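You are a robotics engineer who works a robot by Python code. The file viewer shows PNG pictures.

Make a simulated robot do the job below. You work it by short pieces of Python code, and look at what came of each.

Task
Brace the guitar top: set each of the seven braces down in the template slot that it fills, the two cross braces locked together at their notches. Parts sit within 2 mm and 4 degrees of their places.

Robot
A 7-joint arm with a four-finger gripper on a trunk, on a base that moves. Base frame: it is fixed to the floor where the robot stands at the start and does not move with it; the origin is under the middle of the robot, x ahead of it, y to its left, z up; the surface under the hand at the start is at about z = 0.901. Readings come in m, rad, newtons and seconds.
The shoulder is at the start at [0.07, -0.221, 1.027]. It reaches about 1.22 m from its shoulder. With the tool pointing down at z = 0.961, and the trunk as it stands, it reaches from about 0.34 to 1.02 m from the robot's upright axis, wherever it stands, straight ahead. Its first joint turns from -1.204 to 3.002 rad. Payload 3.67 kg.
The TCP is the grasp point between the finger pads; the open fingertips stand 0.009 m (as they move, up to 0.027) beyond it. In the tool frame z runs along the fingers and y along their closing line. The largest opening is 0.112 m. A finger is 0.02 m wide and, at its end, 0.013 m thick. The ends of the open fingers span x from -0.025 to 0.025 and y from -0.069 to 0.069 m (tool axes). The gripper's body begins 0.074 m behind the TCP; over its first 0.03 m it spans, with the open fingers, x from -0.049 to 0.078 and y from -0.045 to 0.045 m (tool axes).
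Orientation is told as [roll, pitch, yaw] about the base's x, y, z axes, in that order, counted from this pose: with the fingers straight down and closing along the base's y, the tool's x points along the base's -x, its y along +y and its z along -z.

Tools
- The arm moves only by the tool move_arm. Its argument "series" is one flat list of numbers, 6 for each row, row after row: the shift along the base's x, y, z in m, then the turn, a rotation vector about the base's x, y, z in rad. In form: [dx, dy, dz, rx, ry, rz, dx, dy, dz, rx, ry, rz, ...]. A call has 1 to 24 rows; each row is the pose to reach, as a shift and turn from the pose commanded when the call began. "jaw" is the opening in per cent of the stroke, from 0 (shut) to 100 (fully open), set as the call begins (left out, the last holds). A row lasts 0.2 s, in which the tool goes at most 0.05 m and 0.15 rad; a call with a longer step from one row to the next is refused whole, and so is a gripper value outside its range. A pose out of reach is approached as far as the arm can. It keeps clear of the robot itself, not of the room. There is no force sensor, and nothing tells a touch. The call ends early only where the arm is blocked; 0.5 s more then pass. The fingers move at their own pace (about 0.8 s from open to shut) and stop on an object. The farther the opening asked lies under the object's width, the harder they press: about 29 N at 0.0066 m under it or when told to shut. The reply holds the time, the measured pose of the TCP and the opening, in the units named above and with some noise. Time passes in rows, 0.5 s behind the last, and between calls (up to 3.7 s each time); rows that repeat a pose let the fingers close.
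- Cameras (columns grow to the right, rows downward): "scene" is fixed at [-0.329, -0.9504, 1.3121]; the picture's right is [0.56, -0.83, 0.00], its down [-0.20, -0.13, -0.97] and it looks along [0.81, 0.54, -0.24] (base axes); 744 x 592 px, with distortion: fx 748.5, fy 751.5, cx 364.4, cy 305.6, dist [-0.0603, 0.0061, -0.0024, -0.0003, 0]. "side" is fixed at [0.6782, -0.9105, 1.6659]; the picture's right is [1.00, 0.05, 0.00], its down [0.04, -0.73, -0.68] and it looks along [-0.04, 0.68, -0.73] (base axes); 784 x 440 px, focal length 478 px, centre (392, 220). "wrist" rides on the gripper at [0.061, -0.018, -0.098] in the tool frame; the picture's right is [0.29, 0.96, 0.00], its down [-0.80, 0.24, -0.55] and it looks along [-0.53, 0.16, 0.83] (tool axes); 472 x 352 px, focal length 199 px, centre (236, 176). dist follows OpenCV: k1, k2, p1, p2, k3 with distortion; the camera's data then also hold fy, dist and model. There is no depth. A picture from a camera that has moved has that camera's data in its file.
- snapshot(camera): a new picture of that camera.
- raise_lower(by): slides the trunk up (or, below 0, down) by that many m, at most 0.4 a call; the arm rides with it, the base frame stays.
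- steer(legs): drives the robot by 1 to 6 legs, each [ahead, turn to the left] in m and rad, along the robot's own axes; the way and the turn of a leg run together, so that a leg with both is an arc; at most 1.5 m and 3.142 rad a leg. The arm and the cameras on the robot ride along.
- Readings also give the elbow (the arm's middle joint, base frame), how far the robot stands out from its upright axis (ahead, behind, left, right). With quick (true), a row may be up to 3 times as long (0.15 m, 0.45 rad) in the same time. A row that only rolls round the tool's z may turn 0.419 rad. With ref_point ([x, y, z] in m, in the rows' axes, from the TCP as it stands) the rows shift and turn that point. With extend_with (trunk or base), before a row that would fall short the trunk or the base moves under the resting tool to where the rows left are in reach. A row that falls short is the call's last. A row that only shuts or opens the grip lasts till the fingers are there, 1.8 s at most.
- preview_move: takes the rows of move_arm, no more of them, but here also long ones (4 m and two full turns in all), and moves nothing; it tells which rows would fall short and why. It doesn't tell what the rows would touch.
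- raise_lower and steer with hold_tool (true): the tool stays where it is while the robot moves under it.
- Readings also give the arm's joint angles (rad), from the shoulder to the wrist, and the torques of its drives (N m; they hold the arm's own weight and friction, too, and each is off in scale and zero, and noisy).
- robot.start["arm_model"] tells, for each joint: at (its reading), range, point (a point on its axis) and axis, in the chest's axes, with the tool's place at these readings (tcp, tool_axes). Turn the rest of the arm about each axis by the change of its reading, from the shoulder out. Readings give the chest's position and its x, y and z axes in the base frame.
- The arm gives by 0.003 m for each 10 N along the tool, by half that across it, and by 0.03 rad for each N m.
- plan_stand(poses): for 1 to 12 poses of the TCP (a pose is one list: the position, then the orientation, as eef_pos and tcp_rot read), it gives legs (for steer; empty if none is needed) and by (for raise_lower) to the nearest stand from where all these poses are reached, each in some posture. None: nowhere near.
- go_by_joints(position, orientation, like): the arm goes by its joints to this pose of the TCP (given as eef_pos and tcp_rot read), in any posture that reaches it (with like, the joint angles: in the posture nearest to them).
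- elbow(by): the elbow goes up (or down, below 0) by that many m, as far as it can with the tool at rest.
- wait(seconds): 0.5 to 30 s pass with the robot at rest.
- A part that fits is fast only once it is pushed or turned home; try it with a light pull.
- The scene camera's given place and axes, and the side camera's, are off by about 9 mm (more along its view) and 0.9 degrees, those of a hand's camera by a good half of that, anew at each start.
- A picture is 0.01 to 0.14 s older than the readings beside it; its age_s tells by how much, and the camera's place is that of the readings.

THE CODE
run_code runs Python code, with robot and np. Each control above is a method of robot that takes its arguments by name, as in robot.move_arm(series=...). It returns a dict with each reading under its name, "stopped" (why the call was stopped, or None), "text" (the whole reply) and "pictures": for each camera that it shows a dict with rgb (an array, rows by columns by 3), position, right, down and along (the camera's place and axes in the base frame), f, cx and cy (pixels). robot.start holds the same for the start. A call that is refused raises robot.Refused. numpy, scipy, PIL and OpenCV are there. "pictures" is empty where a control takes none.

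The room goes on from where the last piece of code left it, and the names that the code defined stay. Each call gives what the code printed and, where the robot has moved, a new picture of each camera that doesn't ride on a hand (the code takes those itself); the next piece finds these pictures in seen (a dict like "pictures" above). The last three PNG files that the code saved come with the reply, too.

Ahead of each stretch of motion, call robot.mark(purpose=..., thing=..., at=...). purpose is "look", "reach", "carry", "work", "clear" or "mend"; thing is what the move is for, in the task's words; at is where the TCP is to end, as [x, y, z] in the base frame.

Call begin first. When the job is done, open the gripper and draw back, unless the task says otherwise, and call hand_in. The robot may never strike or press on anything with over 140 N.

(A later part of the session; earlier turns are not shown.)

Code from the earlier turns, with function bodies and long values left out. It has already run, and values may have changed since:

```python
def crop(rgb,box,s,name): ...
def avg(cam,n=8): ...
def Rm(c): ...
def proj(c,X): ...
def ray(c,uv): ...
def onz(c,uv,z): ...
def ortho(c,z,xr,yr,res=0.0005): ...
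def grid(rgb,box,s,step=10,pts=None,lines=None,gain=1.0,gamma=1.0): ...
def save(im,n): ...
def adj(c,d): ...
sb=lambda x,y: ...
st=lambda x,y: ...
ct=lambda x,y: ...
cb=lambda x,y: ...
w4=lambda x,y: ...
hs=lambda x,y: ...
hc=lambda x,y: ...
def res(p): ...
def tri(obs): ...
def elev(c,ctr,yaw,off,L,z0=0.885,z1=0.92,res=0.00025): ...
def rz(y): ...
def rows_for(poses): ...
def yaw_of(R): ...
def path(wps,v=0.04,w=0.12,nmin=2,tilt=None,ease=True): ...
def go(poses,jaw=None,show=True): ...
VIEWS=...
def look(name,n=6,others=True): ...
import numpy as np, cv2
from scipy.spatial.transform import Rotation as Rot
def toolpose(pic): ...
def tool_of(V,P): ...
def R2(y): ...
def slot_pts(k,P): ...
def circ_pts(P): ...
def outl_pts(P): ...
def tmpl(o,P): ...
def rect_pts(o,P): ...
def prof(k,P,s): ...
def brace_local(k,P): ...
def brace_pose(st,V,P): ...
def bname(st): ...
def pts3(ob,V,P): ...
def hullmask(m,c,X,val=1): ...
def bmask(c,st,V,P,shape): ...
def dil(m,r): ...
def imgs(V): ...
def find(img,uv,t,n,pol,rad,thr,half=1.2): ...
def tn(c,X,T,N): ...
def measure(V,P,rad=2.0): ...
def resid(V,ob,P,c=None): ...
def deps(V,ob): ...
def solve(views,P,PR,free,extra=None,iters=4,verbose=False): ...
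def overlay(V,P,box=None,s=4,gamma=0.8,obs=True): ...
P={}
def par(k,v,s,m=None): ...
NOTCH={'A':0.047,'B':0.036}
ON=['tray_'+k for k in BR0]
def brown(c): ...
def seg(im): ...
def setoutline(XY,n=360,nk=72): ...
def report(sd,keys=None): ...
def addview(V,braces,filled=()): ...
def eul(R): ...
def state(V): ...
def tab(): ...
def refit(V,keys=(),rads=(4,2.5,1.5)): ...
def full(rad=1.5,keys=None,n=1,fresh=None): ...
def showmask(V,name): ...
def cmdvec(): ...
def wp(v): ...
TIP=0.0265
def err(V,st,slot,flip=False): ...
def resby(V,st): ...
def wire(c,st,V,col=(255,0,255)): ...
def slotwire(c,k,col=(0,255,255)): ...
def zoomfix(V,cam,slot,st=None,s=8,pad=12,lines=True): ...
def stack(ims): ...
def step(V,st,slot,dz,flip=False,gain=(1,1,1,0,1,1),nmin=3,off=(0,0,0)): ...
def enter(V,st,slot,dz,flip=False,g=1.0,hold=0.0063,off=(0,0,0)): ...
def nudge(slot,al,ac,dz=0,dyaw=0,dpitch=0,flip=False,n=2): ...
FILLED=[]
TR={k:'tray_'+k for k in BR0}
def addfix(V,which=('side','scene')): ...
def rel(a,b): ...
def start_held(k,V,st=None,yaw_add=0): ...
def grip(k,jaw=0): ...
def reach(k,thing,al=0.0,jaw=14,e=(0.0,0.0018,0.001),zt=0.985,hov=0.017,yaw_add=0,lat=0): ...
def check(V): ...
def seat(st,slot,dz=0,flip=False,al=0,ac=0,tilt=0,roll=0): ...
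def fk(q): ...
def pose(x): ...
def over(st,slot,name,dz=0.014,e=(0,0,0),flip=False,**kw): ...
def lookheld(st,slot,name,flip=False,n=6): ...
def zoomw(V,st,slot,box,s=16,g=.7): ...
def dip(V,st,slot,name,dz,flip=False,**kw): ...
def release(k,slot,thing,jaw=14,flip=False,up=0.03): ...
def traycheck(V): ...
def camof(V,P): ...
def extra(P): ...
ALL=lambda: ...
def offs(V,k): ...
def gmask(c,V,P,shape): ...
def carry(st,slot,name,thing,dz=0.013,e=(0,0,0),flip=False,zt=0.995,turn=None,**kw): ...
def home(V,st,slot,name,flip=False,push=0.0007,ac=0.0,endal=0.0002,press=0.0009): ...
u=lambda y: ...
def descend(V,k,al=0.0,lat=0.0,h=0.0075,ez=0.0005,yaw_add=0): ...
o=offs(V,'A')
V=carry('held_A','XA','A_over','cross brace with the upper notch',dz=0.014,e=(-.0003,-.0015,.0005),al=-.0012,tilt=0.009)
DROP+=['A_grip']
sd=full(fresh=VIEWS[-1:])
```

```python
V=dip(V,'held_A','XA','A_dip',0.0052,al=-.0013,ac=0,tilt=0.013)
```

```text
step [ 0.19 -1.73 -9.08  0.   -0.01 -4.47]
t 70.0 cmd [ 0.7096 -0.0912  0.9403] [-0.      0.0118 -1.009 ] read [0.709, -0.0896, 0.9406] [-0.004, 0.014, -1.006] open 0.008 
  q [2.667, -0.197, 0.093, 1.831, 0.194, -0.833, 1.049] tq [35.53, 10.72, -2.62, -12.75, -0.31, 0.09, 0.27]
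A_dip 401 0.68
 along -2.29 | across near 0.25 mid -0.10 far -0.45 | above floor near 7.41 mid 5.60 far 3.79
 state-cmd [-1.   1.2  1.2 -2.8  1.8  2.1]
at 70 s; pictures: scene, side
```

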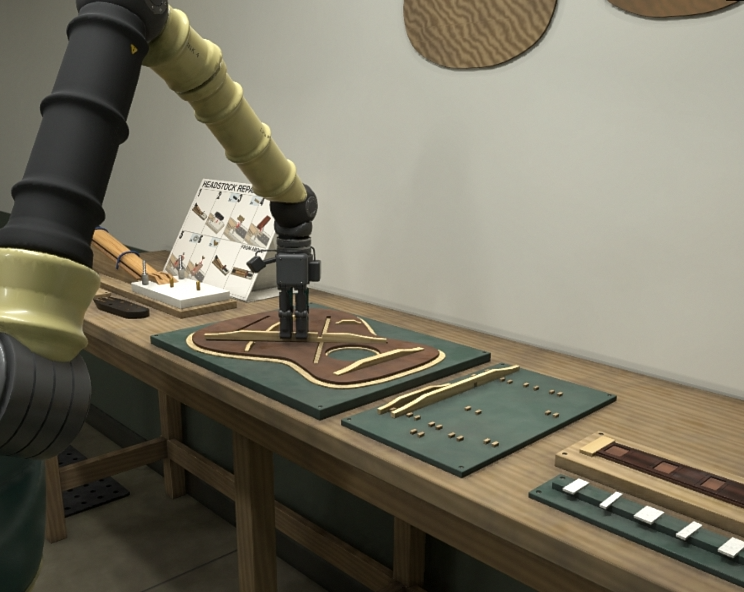

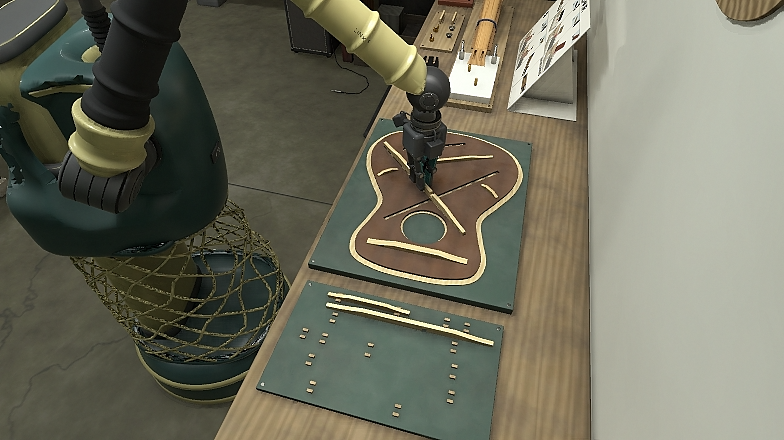

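```python
def slide(V,st,slot,name,dz,al,tilt,ac=0,flip=False,n=3):
    e=seat(st,slot,dz,flip,al=al,ac=ac,tilt=tilt)-state(V); e[5]=(e[5]+np.pi)%(2*np.pi)-np.pi; e[3]=0; print('step',np.round(e*1e3,2))
    c0=cmdvec(); go([pose(c0+e*(i+1)/n) for i in range(n)]); return lookheld(st,slot,name,flip)
V=slide(V,'held_A','XA','A_slide',0.0044,0.0002,0.011,ac=0.0001)
save(stack([zoomfix(V,'scene','XA','held_A',8),zoomfix(V,'scene','XA','held_A',8,lines=False)]),'b.png')
```

```text
step [ 1.43 -2.06 -1.2   0.    0.44  2.04]
t 70.7 cmd [ 0.711  -0.0933  0.9391] [-0.      0.0123 -1.007 ] read [0.7103, -0.0908, 0.9391] [-0.004, 0.014, -1.008] open 0.008 
  q [2.662, -0.195, 0.089, 1.829, 0.194, -0.831, 1.047] tq [35.89, 10.54, -3.84, -12.58, -0.62, 0.39, 0.19]
A_slide 396 0.64
 along 0.19 | across near 0.82 mid 0.19 far -0.44 | above floor near 5.88 mid 3.82 far 1.75
 state-cmd [-0.8  1.3  0.6 -2.9  2.8 -1.6]
at 71 s; pictures: scene, side, b.png
```

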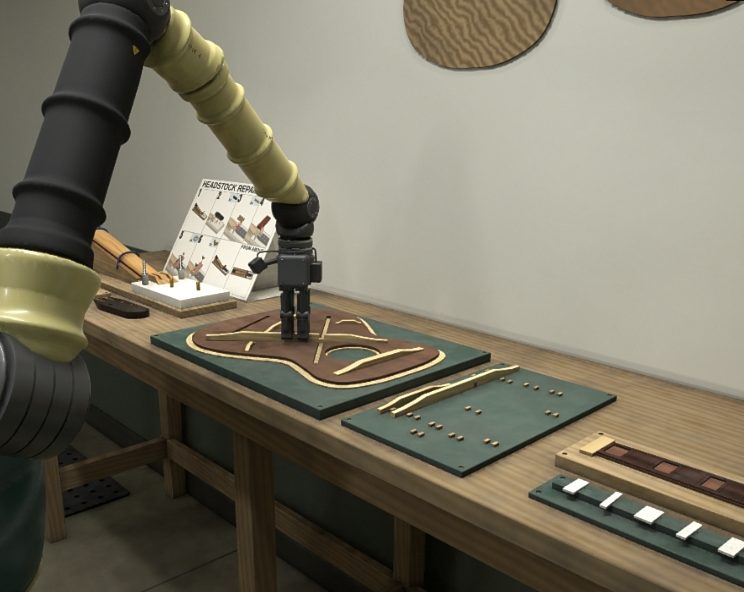

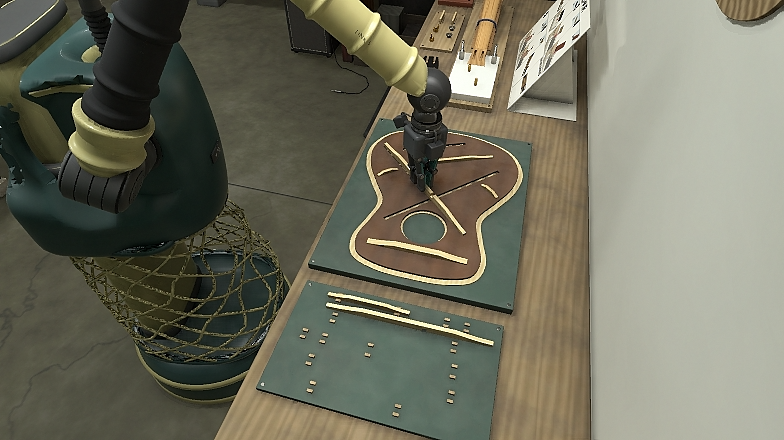

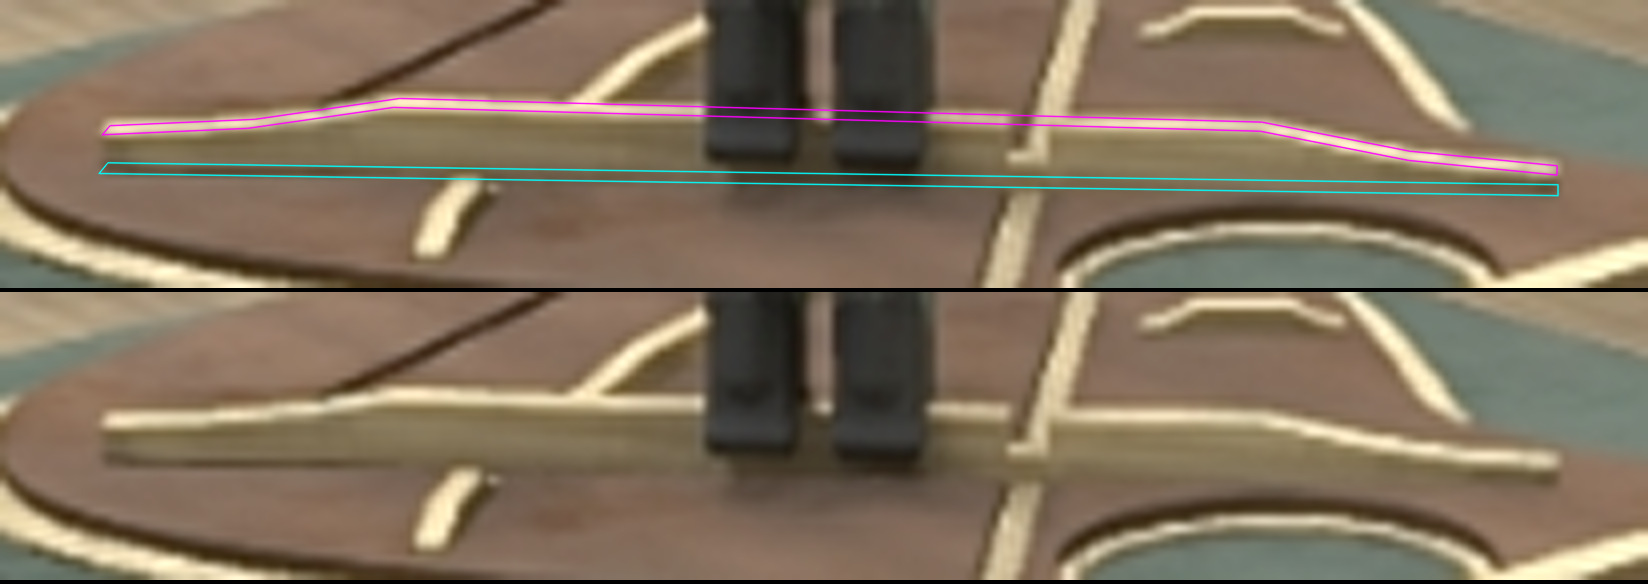

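```python
def finish(V,st,slot,name,flip=False,al=0.0,ac=0.0,press=0.0012,xyaw=0.0):
    s0=state(V); c0=cmdvec(); p,R=brace_pose(st,V,P); z0=p[2]-P['z'][1]; tl=-(R@[1,0,0])[2]; rows=[]
    for dz,t in((z0,tl),(z0-0.0008,tl*0.6),(z0*0.4,tl*0.2),(0.0002,0),(-press,0)):
        e=seat(st,slot,dz,flip,al=al,ac=ac,tilt=t)-s0; e[5]=(e[5]+np.pi)%(2*np.pi)-np.pi+xyaw; e[3]=0; rows.append(pose(c0+e))
    go(rows); return lookheld(st,slot,name,flip)
V=finish(V,'held_A','XA','A_seat',ac=-0.0001,press=0.0018,xyaw=0.0015)
save(stack([zoomfix(V,'scene','XA','held_A',8),zoomfix(V,'scene','XA','held_A',8,lines=False)]),'b.png')
```

```text
t 72.1 cmd [ 0.7104 -0.093   0.9334] [-0.      0.0002 -1.0018] read [0.7084, -0.0917, 0.9349] [-0.004, 0.001, -1.006] open 0.008 
  q [2.66, -0.206, 0.087, 1.834, 0.19, -0.819, 1.047] tq [35.22, 11.18, -5.12, -12.34, -1.08, 0.64, 0.24]
A_seat 378 0.6
 along 0.20 | across near -0.50 mid -0.44 far -0.37 | above floor near -0.74 mid -0.46 far -0.18
 state-cmd [-0.9  1.   2.  -4.7  1.2 -2.7]
at 72 s; pictures: scene, side, b.png
```

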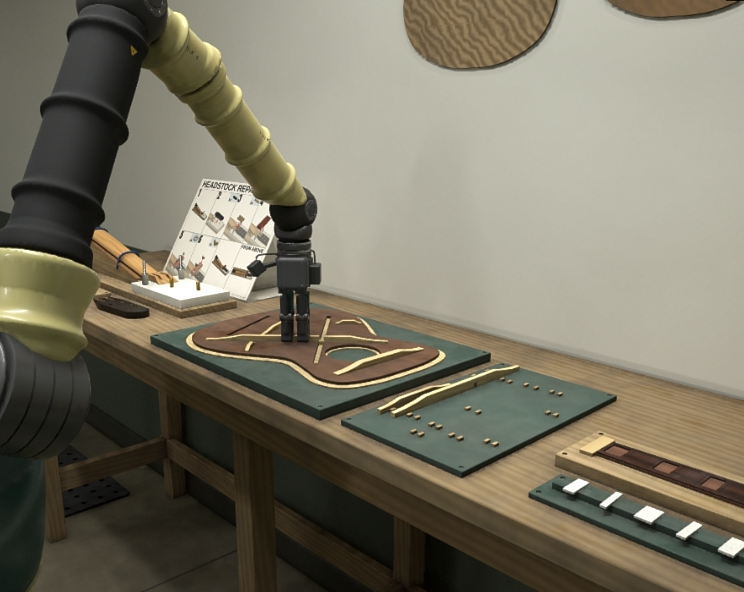

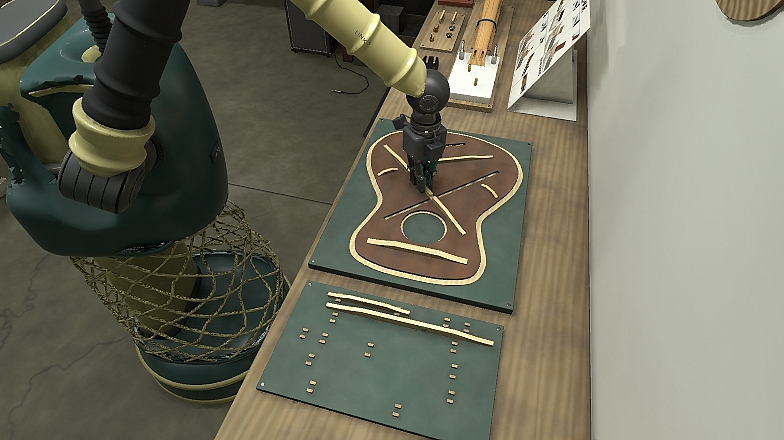

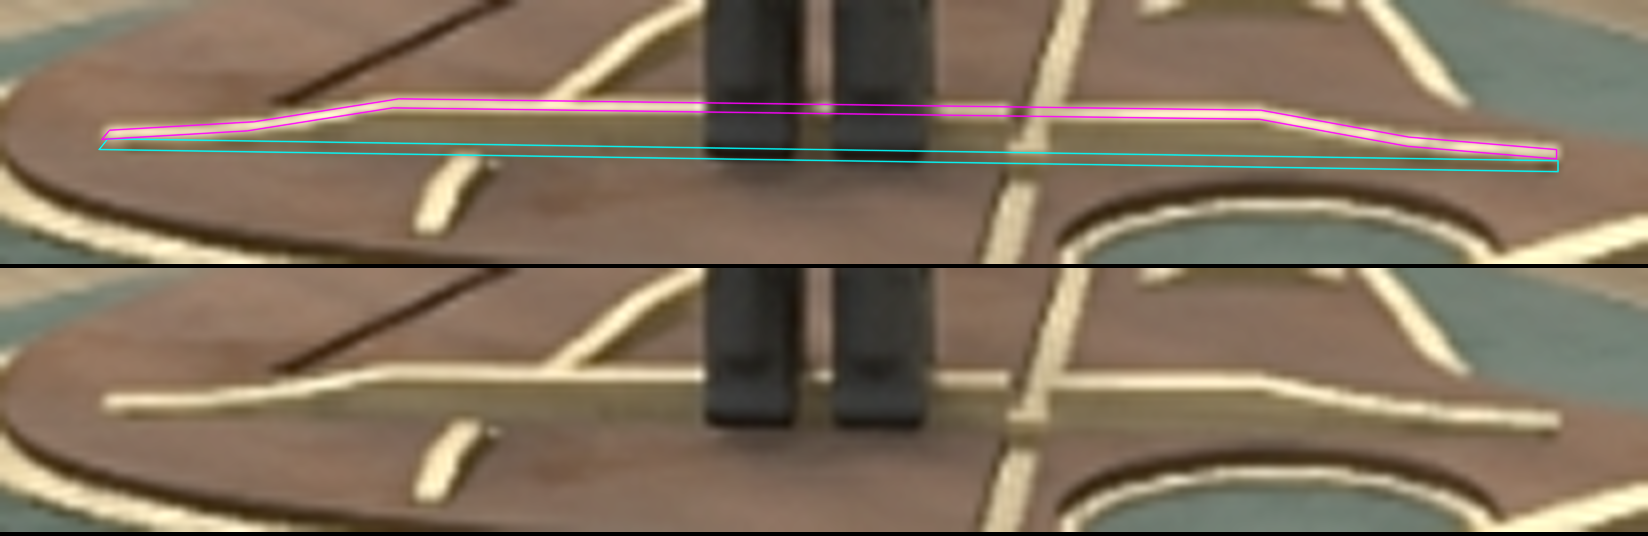

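```python
V=release('A','XA','cross brace with the upper notch',jaw=16)
F=traycheck(V)
save(overlay(V,P),'a.png')
Vo=[v for v in VIEWS if v['name']=='W_over'][0]; c=camof(Vo,P); q=P['tray_B']
def elev2(c,q,off,s0,s1,z0,z1,res=0.00005):
    u_=np.array([np.cos(q[2]),np.sin(q[2]),0]); v_=np.array([-u_[1],u_[0],0]); s,z=np.meshgrid(np.arange(s0,s1,res),np.arange(z1,z0,-res))
    X=np.r_[q[:2],P['z'][3]]+s[...,None]*u_+off*v_+z[...,None]*np.array([0,0,1.]); uv=(proj(c,X)-0.5).astype(np.float32)
    im=cv2.remap(c['rgb'],uv[...,0],uv[...,1],cv2.INTER_CUBIC)
    for ss in np.arange(s0,s1,0.002): cv2.line(im,(int((ss-s0)/res),0),(int((ss-s0)/res),15),(255,0,0),1); cv2.putText(im,'%d'%round(ss*1e3),(int((ss-s0)/res)-8,30),0,.4,(255,0,0))
    for zz in np.arange(z0,z1,0.002): cv2.line(im,(0,int((z1-zz)/res)),(15,int((z1-zz)/res)),(255,0,0),1); cv2.putText(im,'%d'%round(zz*1e3),(18,int((z1-zz)/res)+4),0,.4,(255,0,0))
    return im
save(np.hstack([elev2(c,q,0.0039,0.016,0.05,-.004,.02),elev2(camof(VIEWS[2],P),q,-0.0039,0.016,0.05,-.004,.02)]),'b.png')
qb=P[TR['B']]; sb_=P['slot_XB']
pts=[(qb[0],qb[1],0.96,qb[2]),(qb[0],qb[1],0.927,qb[2]),(qb[0],qb[1],0.96,qb[2])]+[(qb[0]+(sb_[0]-qb[0])*f,qb[1]+(sb_[1]-qb[1])*f,0.99,qb[2]+(sb_[2]-np.pi-qb[2])*f) for f in np.linspace(0.1,1,10)]+[(sb_[0],sb_[1],0.935,sb_[2]-np.pi)]
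print(robot.preview_move(series=rows_for([(q_[:3],rz(q_[3])) for q_ in pts]))['text'])
```

```text
t 73.8 cmd [ 0.7104 -0.093   0.9634] [-0.      0.0002 -1.0018] read [0.7096, -0.0909, 0.9654] [0.003, 0.002, -1.006] open 0.0176 
  q [2.697, -0.199, 0.087, 1.82, 0.188, -0.862, 1.047] tq [34.9, 10.18, -3.31, -13.41, -0.43, 0.22, 0.23]
A_off 544 0.95
A_off 544 0.64
 along -0.14 | across near -0.51 mid -0.50 far -0.50 | above floor near -0.58 mid -0.29 far 0.00
{'tray_M': 113, 'tray_B_2': 222, 'set_W': 110, 'set_s2': 4, 'set_s1': 22, 'set_L': 2, 'set_A': 123}
every row is in reach
at 74 s; pictures: scene, side, a.png, b.png
```

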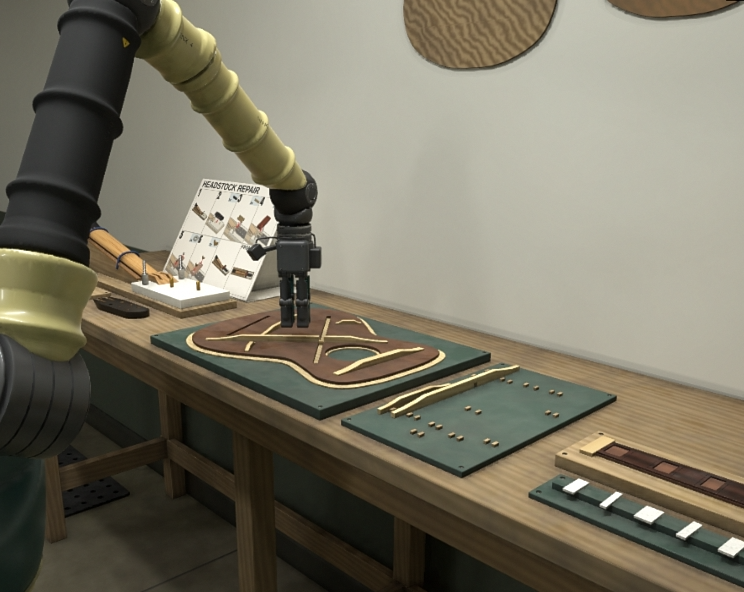

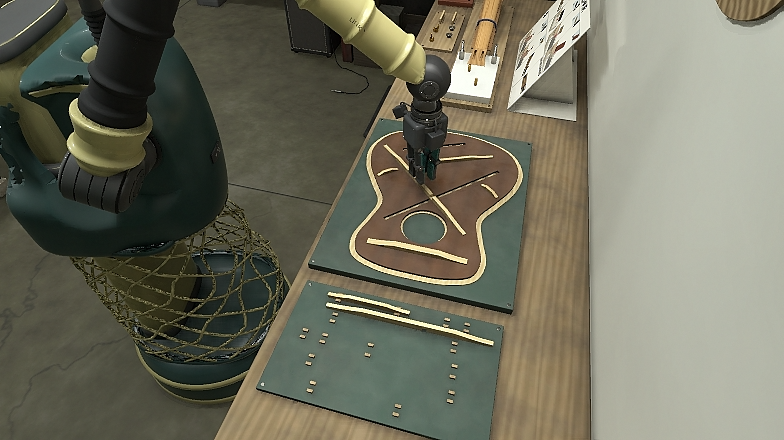

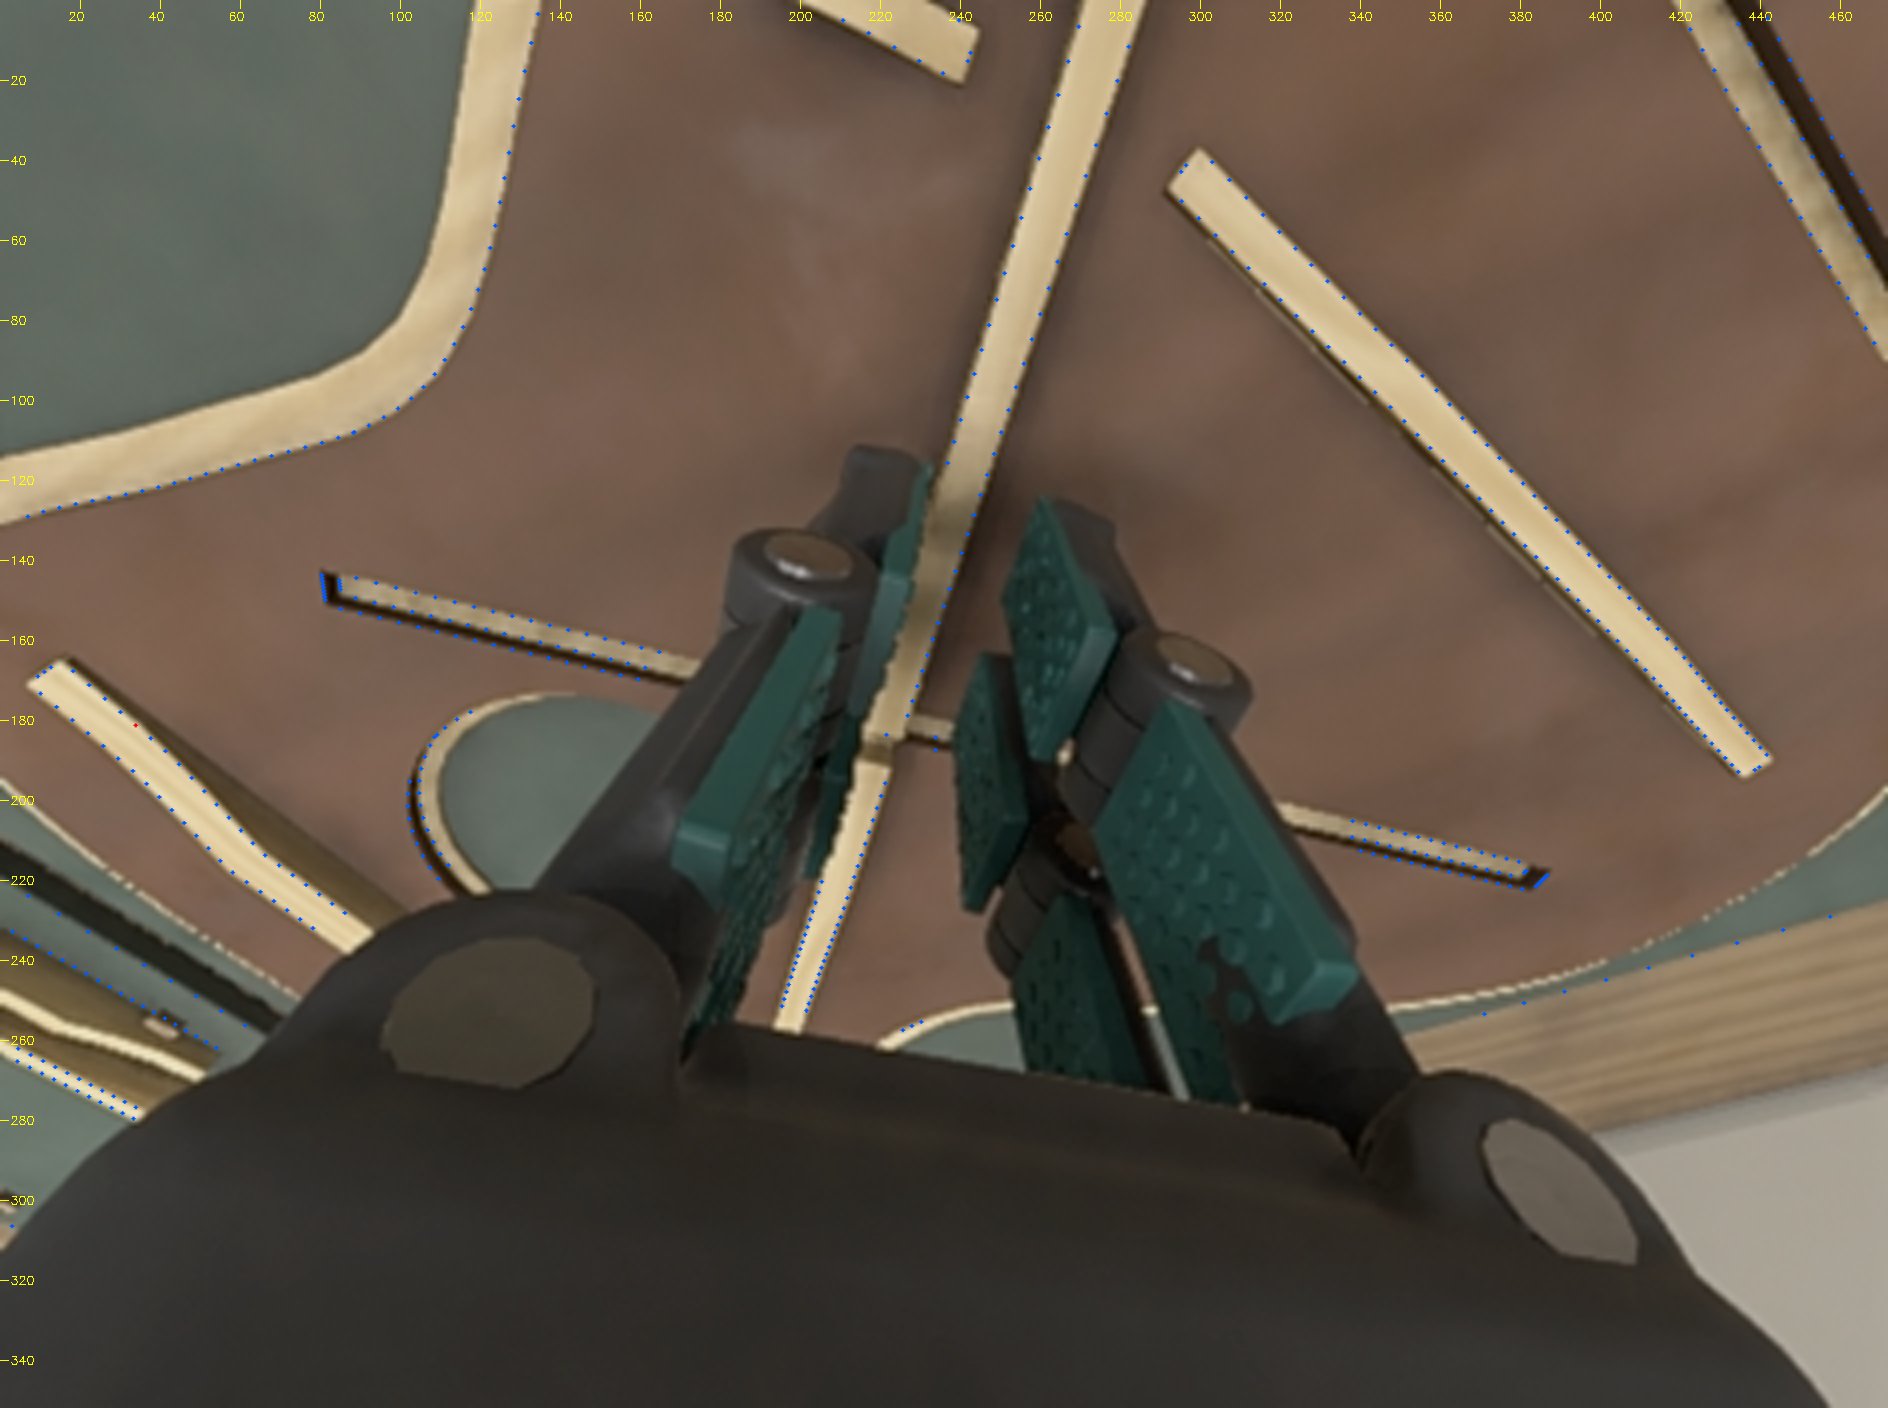

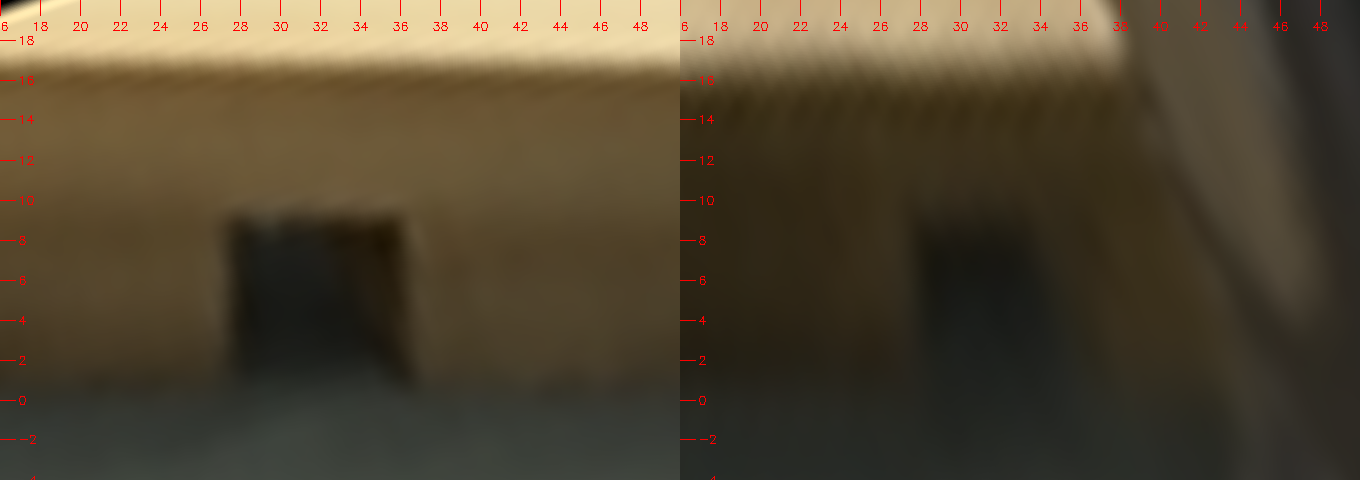

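```python
NOTCH['B']=0.0324
V=reach('B','cross brace with the lower notch',al=-0.003,lat=-0.0007,jaw=12,e=(0.0003,.0018,.0003),hov=0.0185)
DROP+=['A_dip','A_slide','A_seat']
sd=full(fresh=VIEWS[-2:]); report(sd,['z','tray_B_2','sh_B','tray_M','set_A']); offs(V,'B'); print(rel('B','M'))
save(overlay(V,P),'a.png')
byn={v['name']:v for v in VIEWS}; q=P['tray_B_2']
ims=[elev2(camof(byn[n],P),q,-0.0039,0.018,0.048,-.004,.02) for n in('A_hov','A_down')]+[elev2(adj(byn['A_off']['scene'],P['cam_scene']),q,-0.0039,0.018,0.048,-.004,.02)]
save(np.clip(np.hstack(ims).astype(float)*1.8,0,255).astype(np.uint8),'b.png')
```

```text
t 76.8 cmd [ 0.6843 -0.4531  0.9419] [ 0.      0.     -0.2129] read [0.6846, -0.4522, 0.9406] [0.002, 0.004, -0.211] open 0.0139 
  q [2.717, 0.375, -0.15, 1.826, -0.365, -0.859, 0.155] tq [33.53, -14.02, 5.21, -12.25, -0.4, 0.33, 0.26]
B_hov 370 0.64
state-cmd [-0.0003  0.0006 -0.0002  0.0001  0.0027  0.0012]
{'tray_M': 36, 'tray_B_2': 87, 'set_W': 57, 'set_s2': 0, 'set_s1': 2, 'set_L': 0, 'set_A': 22}
[('start', 1278, 0.62), ('W_way', 1132, 0.67), ('W_hov', 533, 0.49), ('W_down', 458, 0.52), ('W_over', 614, 0.65), ('W_off', 739, 0.5), ('s2_hov', 593, 0.47), ('s2_down', 518, 0.64), ('s2_way', 431, 0.62), ('s2_over', 319, 0.59), ('s2_off', 389, 0.52), ('s1_hov', 451, 0.55), ('s1_down', 408, 0.55), ('s1_way', 571, 0.7), ('s1_over', 354, 0.71), ('s1_off', 404, 0.66), ('L_hov', 359, 0.65), ('L_down', 302, 0.66), ('L_over', 332, 0.47), ('L_off', 381, 0.6), ('A_hov', 342, 0.53), ('A_down', 263, 0.6), ('A_over', 441, 0.6), ('A_off', 544, 0.6), ('B_hov', 370, 0.56), ('side0', 1419, 0.18), ('scene0', 1494, 0.31), ('side_s2_hov', 679, 0.19), ('scene_s2_hov', 1272, 0.3)]
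z [0.9065 0.9012 0.8976 0.8897] +- [0.31 0.31 0.31 0.31]
tray_B_2 [ 0.6877 -0.4513 -0.2127] +- [0.26 0.22 0.74]
sh_B [0.3133 0.0077 0.0171 0.0085 0.0697] +- [0.29 0.03 0.07 0.09 0.3 ]
tray_M [ 0.6127 -0.4116 -0.2194] +- [0.22 0.21 0.76]
set_A [ 0.7101 -0.0933 -1.004  -0.0005  0.0009  0.0022] +- [0.29 0.31 0.99 0.53 8.3  3.5 ]
hand from brace [-3.32 -2.03 25.54]
(array([-0.0818,  0.023 ]), np.float64(-0.006725530549497594))
at 77 s; pictures: scene, side, a.png, b.png
```

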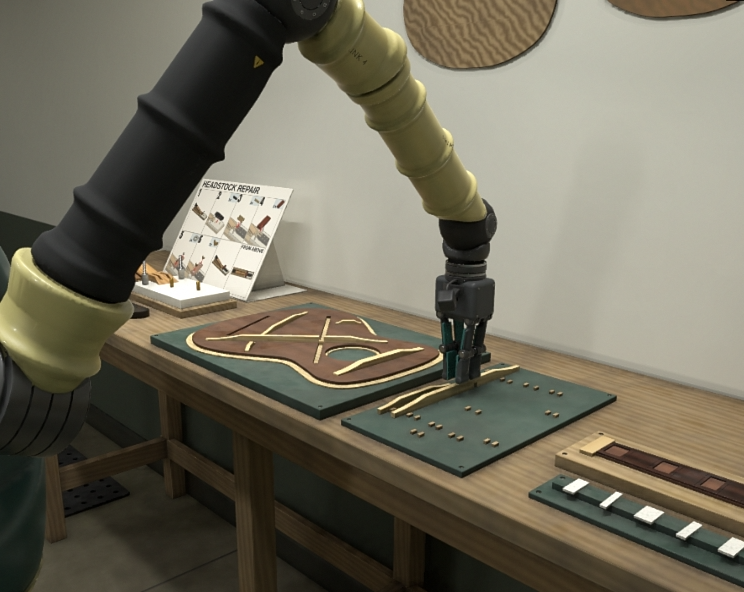

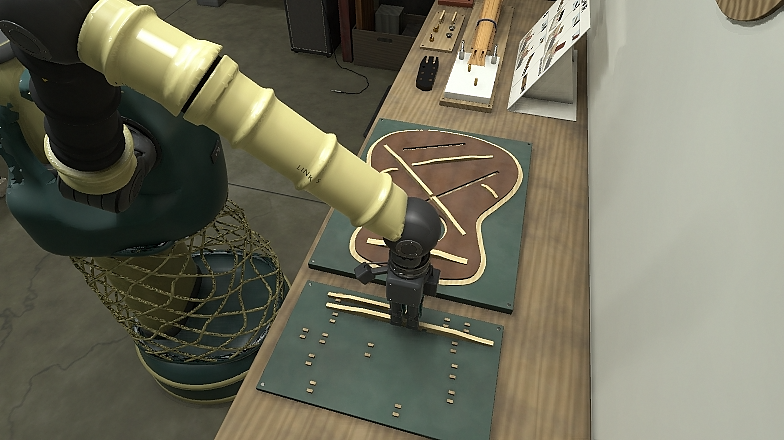

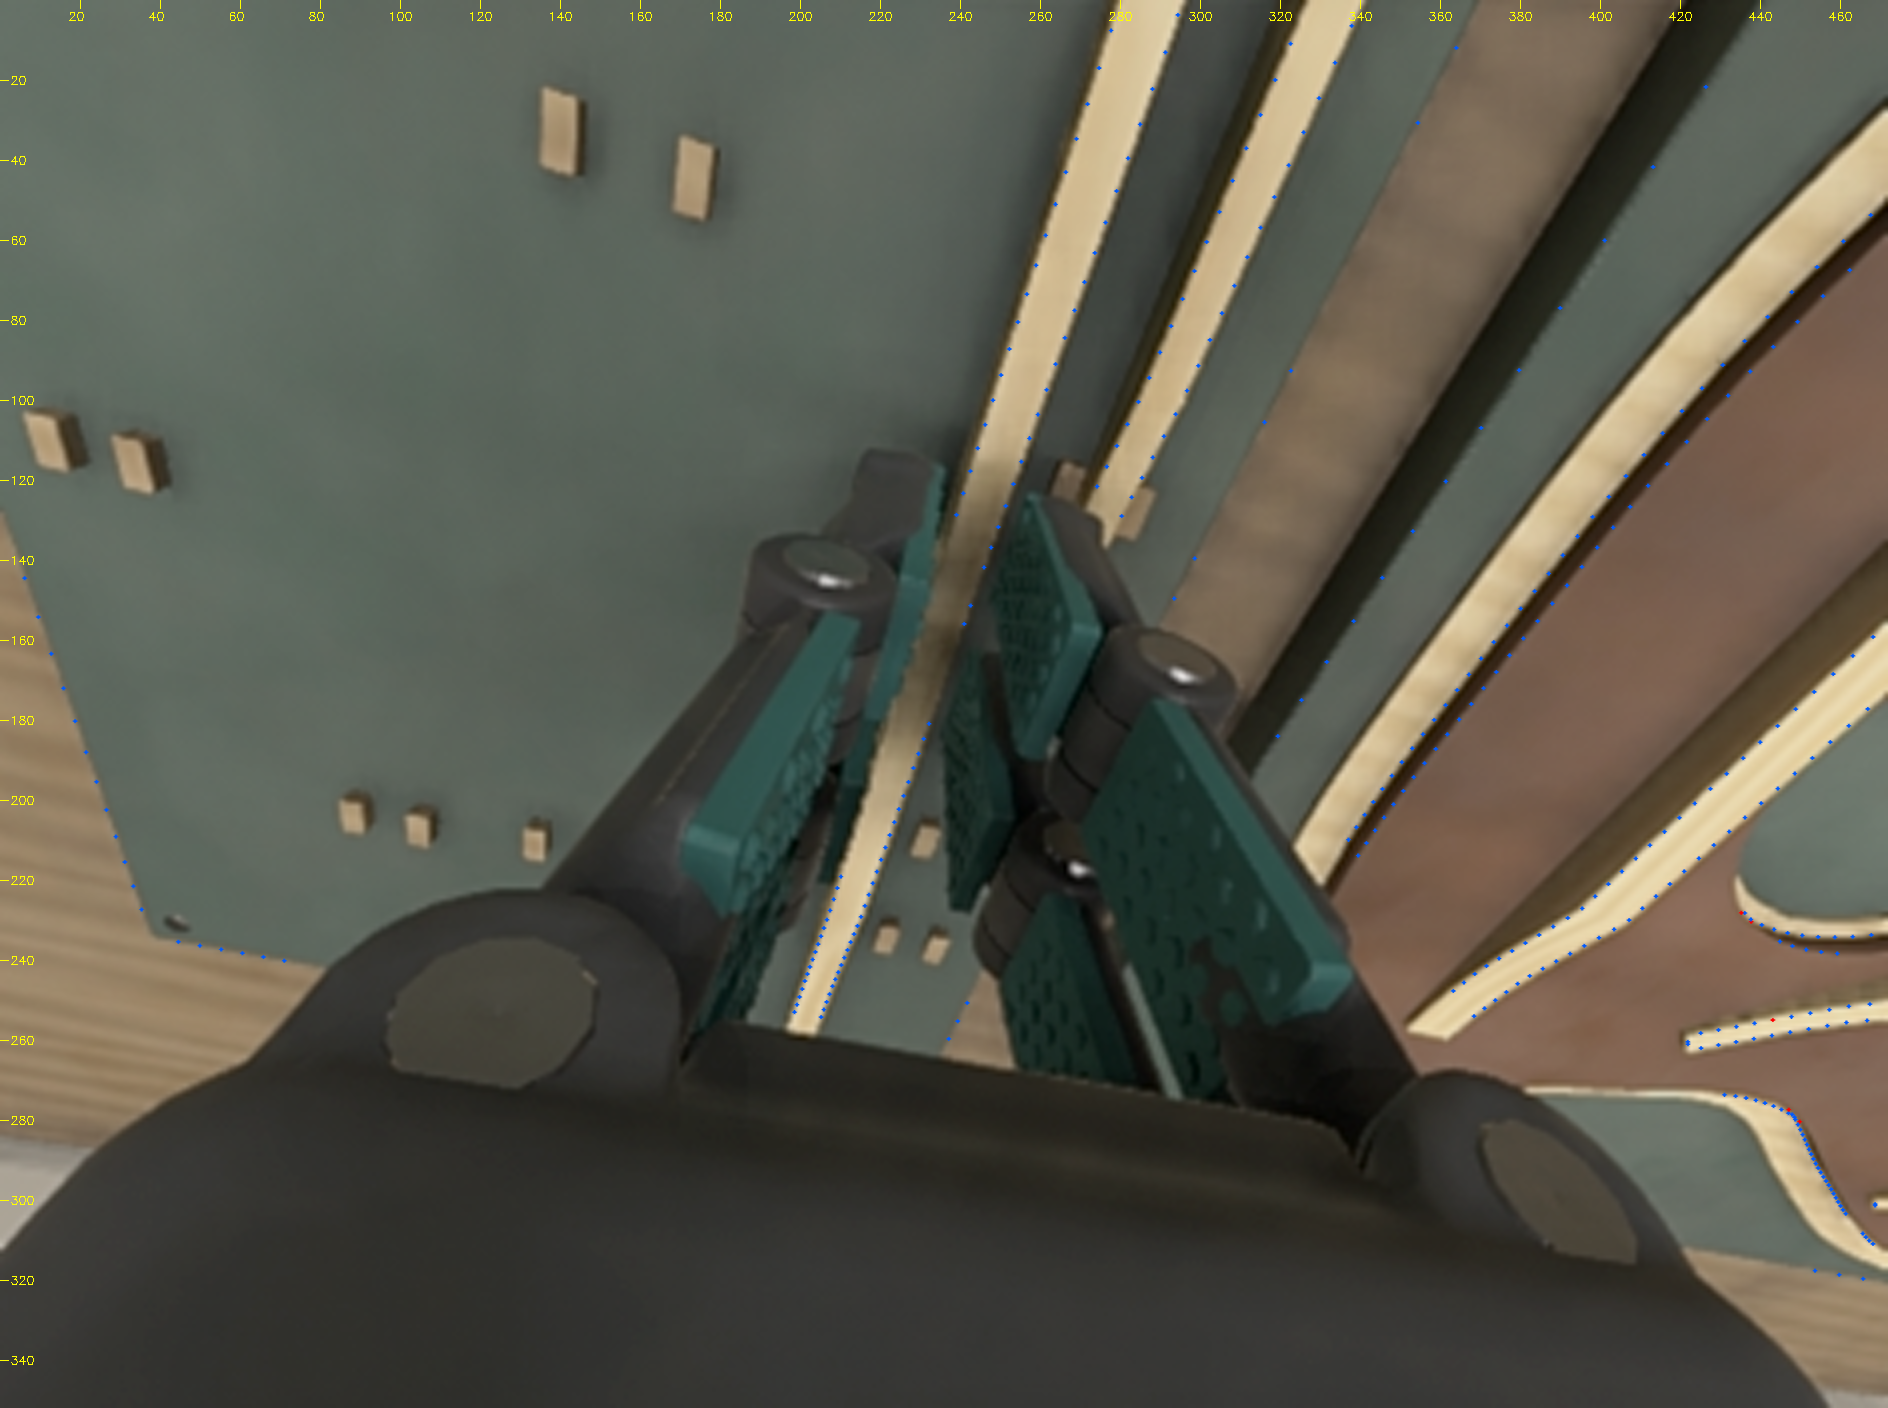

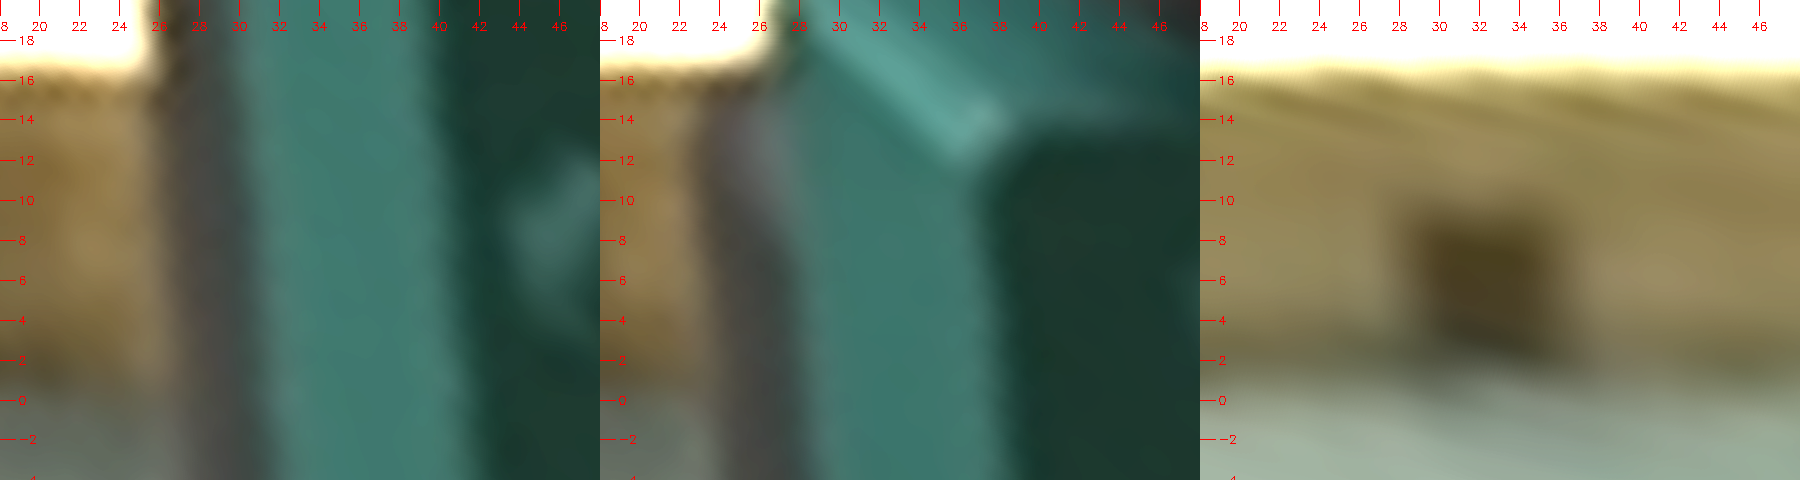

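```python
V=descend(V,'B',al=-0.003,lat=-0.0015,h=0.0105,ez=0.0013); o=offs(V,'B'); check(V)
showmask(V,'a.png')
```

```text
step [  0.4   0.5 -16.3   0.    0.    0.2]
t 78.0 cmd [ 0.6847 -0.4527  0.9256] [ 0.      0.     -0.2127] read [0.683, -0.4513, 0.9281] [0.002, 0.002, -0.211] open 0.0139 
  q [2.702, 0.377, -0.152, 1.836, -0.368, -0.831, 0.159] tq [33.47, -13.65, 5.52, -12.24, -0.43, 0.27, 0.23]
B_down 304 0.53
off target (along,across,z,roll,pitch,yaw) [-1.77  0.76  1.62 -0.37  3.22  1.25]
hand from brace [-4.77 -0.74 10.82]
{'tray_M': 34, 'tray_B_2': 66, 'set_W': 46, 'set_s2': 0, 'set_s1': 0, 'set_L': 0, 'set_A': 18}
at 78 s; pictures: scene, side, a.png
```

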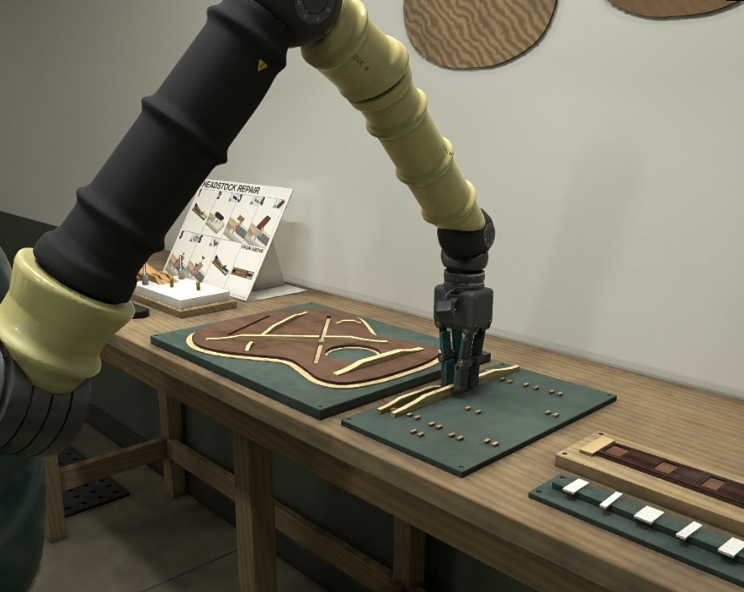

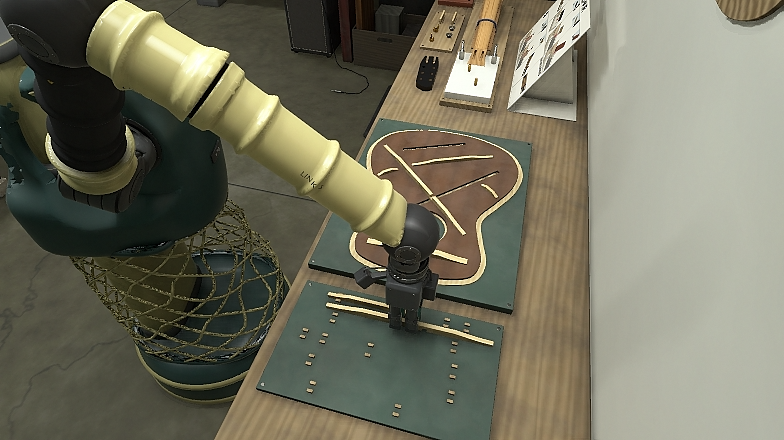

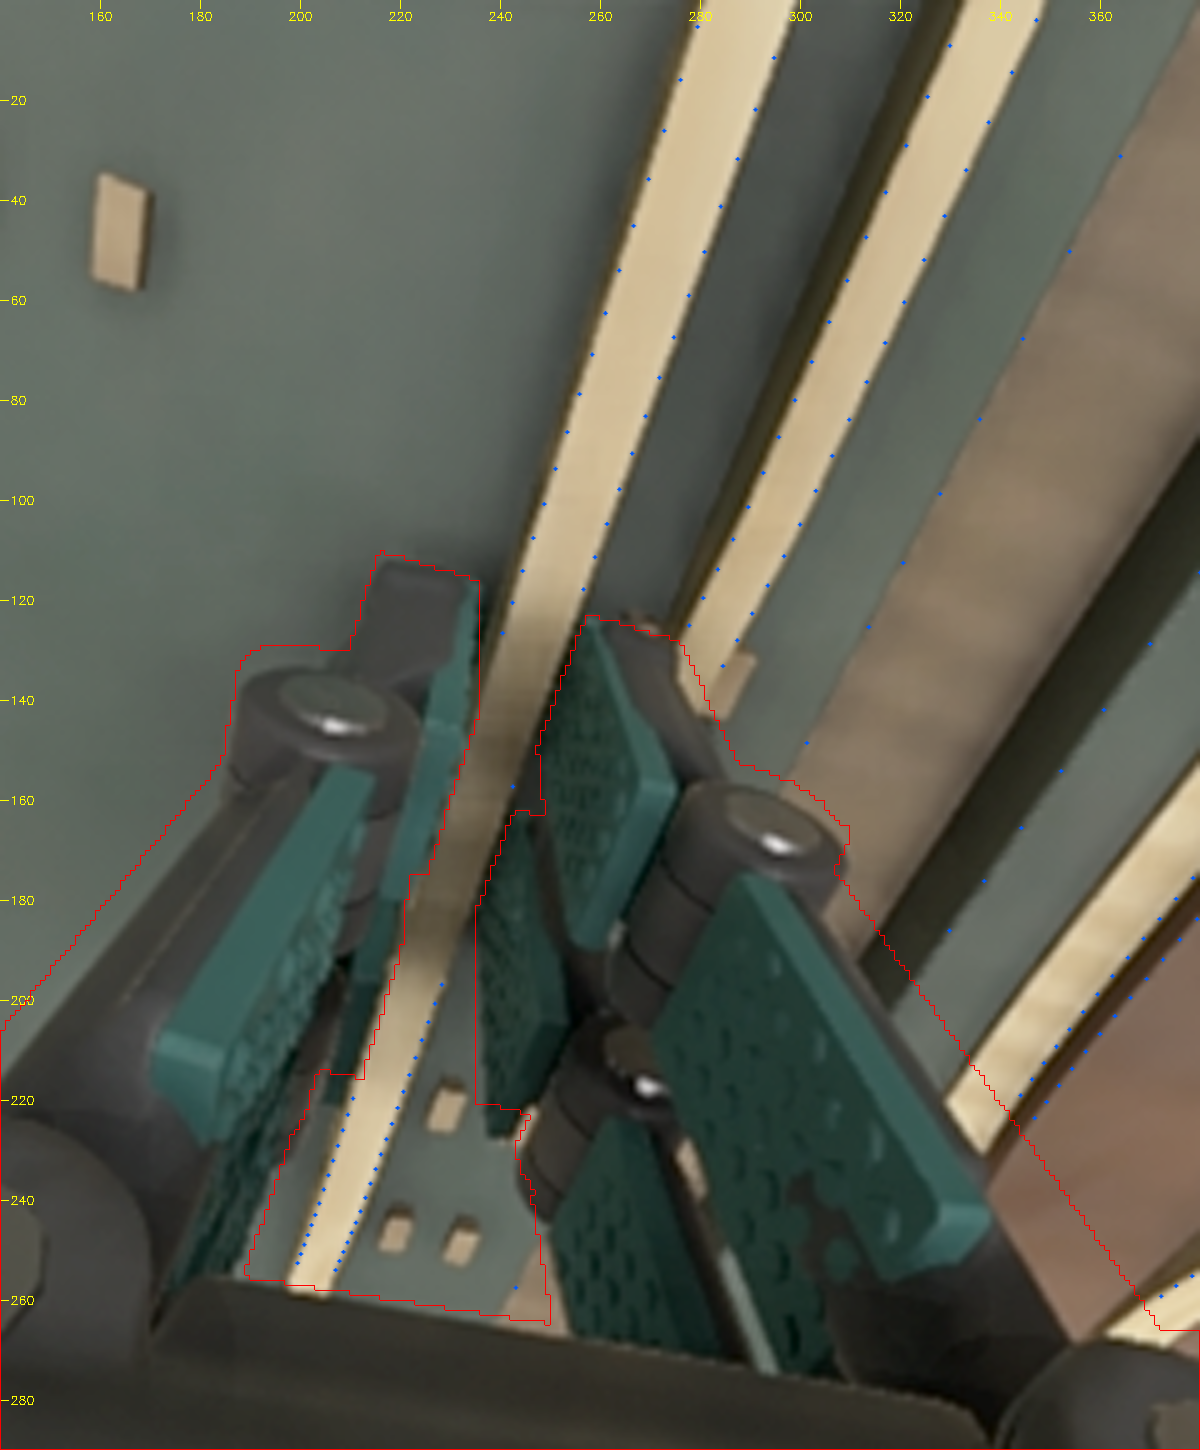

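```python
V=grip('B',jaw=1); print(state(V)-state(VIEWS[-2])); resby(V,'held_B'); check(V)
def carry_rows(st,slot,dz=0.013,e=(0,0,0),flip=False,zt=0.995,w=0.11,**kw):
    T=seat(st,slot,dz,flip,**kw); T[:3]-=e; c0=cmdvec(); T[5]=c0[5]+(T[5]-c0[5]+np.pi)%(2*np.pi)-np.pi
    a=c0.copy(); a[2]+=0.03; a[:2]+=(T[:2]-c0[:2])*0.003
    b=(c0+T)/2; b[2]=zt
    c_=c0+(T-c0)*0.985; c_[2]=T[2]+0.02; s=T.copy(); s[2]+=0.007
    return path([wp(a),wp(b),wp(c_),wp(s)],v=0.04,w=w)+[pose(T+[0,0,h,0,0,0]) for h in(0.0035,0)]
ps=carry_rows('held_B','XB',dz=0.0215,e=(-.0005,-.0005,.0005),flip=True,w=0.142,al=0.0002,tilt=0.004)
print(len(ps))
for p_,R_ in ps: print(p_,R_.as_euler('xyz'))
print(robot.preview_move(series=rows_for(ps[:24]))['text'])
```

```text
t 78.5 cmd [ 0.6847 -0.4527  0.9256] [ 0.      0.     -0.2127] read [0.6831, -0.4518, 0.9278] [0.002, 0.002, -0.211] open 0.0079 
  q [2.7, 0.377, -0.152, 1.836, -0.368, -0.829, 0.159] tq [33.56, -13.01, 5.67, -12.08, -0.39, 0.37, 0.28]
B_grip 235 0.61
as it lay [-0.0047  0.0012  0.0371  0.     -0.0032 -0.0014]
B_grip 290 0.56
held_B [-0.0047  0.      0.0372  0.     -0.003   0.0004] +- [0.4  0.14 0.28 7.55 1.96 0.54]
[ 0.0001 -0.0005 -0.0002  0.0004 -0.      0.0001]
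B_grip -86/4:-0.13 -82/4:-0.04 -78/4:-0.02 -74/4:0.06 -70/4:-0.02 -66/4:-0.05 -62/4:-0.01 -58/4:0.07 -54/4:-0.01 -50/4:-0.05 -46/4:0.02 -42/4:0.01 -38/4:0.01 -34/4:-0.01 34/4:0.09 46/4:0.07 50/4:0.03 54/4:-0.03 58/4:-0.07 62/4:0.01 66/4:0.03 70/4:0.03 74/4:-0.05 78/4:-0.12 82/4:-0.05 86/4:0.05 90/4:0.02 94/4:0.04 98/4:0.12 102/4:0.09 106/4:0.04 110/4:0.11 -86/-4:-0.01 -82/-4:-0.09 -78/-4:-0.01 -74/-4:-0.09 -70/-4:0.08 -66/-4:-0.11 -62/-4:0.01 -58/-4:-0.02 -54/-4:-0.05 -50/-4:-0.03 -46/-4:0.02 -42/-4:0.10 -38/-4:-0.05 -34/-4:0.02 78/-4:0.18 82/-4:0.18 86/-4:0.12 90/-4:0.06 94/-4:-0.02 98/-4:-0.04 102/-4:0.02 106/-4:0.05 110/-4:-0.00
{'tray_M': 34, 'set_W': 45, 'set_s2': 0, 'set_s1': 0, 'set_L': 0, 'set_A': 17, 'held_B': 55}
22
[ 0.6848 -0.4524  0.941 ] [ 0.      0.     -0.2127]
[ 0.687  -0.4434  0.9673] [-0.      0.0001 -0.2582]
[ 0.6919 -0.4231  0.9775] [-0.      0.0005 -0.3955]
[ 0.6967 -0.4035  0.9831] [-0.      0.0009 -0.5328]
[ 0.7014 -0.3843  0.9869] [-0.      0.0014 -0.6701]
[ 0.706  -0.3651  0.9898] [-0.      0.0018 -0.8075]
[ 0.7107 -0.346   0.9919] [-0.      0.0022 -0.9448]
[ 0.7153 -0.3268  0.9935] [-0.      0.0026 -1.0821]
[ 0.72   -0.3076  0.9945] [-0.      0.003  -1.2194]
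[ 0.7247 -0.2882  0.995 ] [-0.      0.0034 -1.3568]
[ 0.7295 -0.2685  0.995 ] [-0.      0.0038 -1.4941]
[ 0.7343 -0.2488  0.9947] [-0.      0.0042 -1.6314]
[ 0.7391 -0.229   0.9941] [-0.      0.0046 -1.7687]
[ 0.7439 -0.2093  0.9932] [-0.     0.005 -1.906]
[ 0.7487 -0.1895  0.9918] [-0.      0.0054 -2.0434]
[ 0.7535 -0.1698  0.9898] [-0.      0.0058 -2.1807]
[ 0.7583 -0.15    0.9869] [-0.      0.0062 -2.318 ]
[ 0.7631 -0.1302  0.9828] [-0.      0.0066 -2.4553]
[ 0.7664 -0.1165  0.9774] [-0.      0.0069 -2.551 ]
[ 0.7673 -0.1129  0.9664] [-0.      0.007  -2.5759]
[ 0.7673 -0.1129  0.9629] [-0.      0.007  -2.5759]
[ 0.7673 -0.1129  0.9594] [-0.      0.007  -2.5759]
every row is in reach
at 79 s; pictures: scene, side
```

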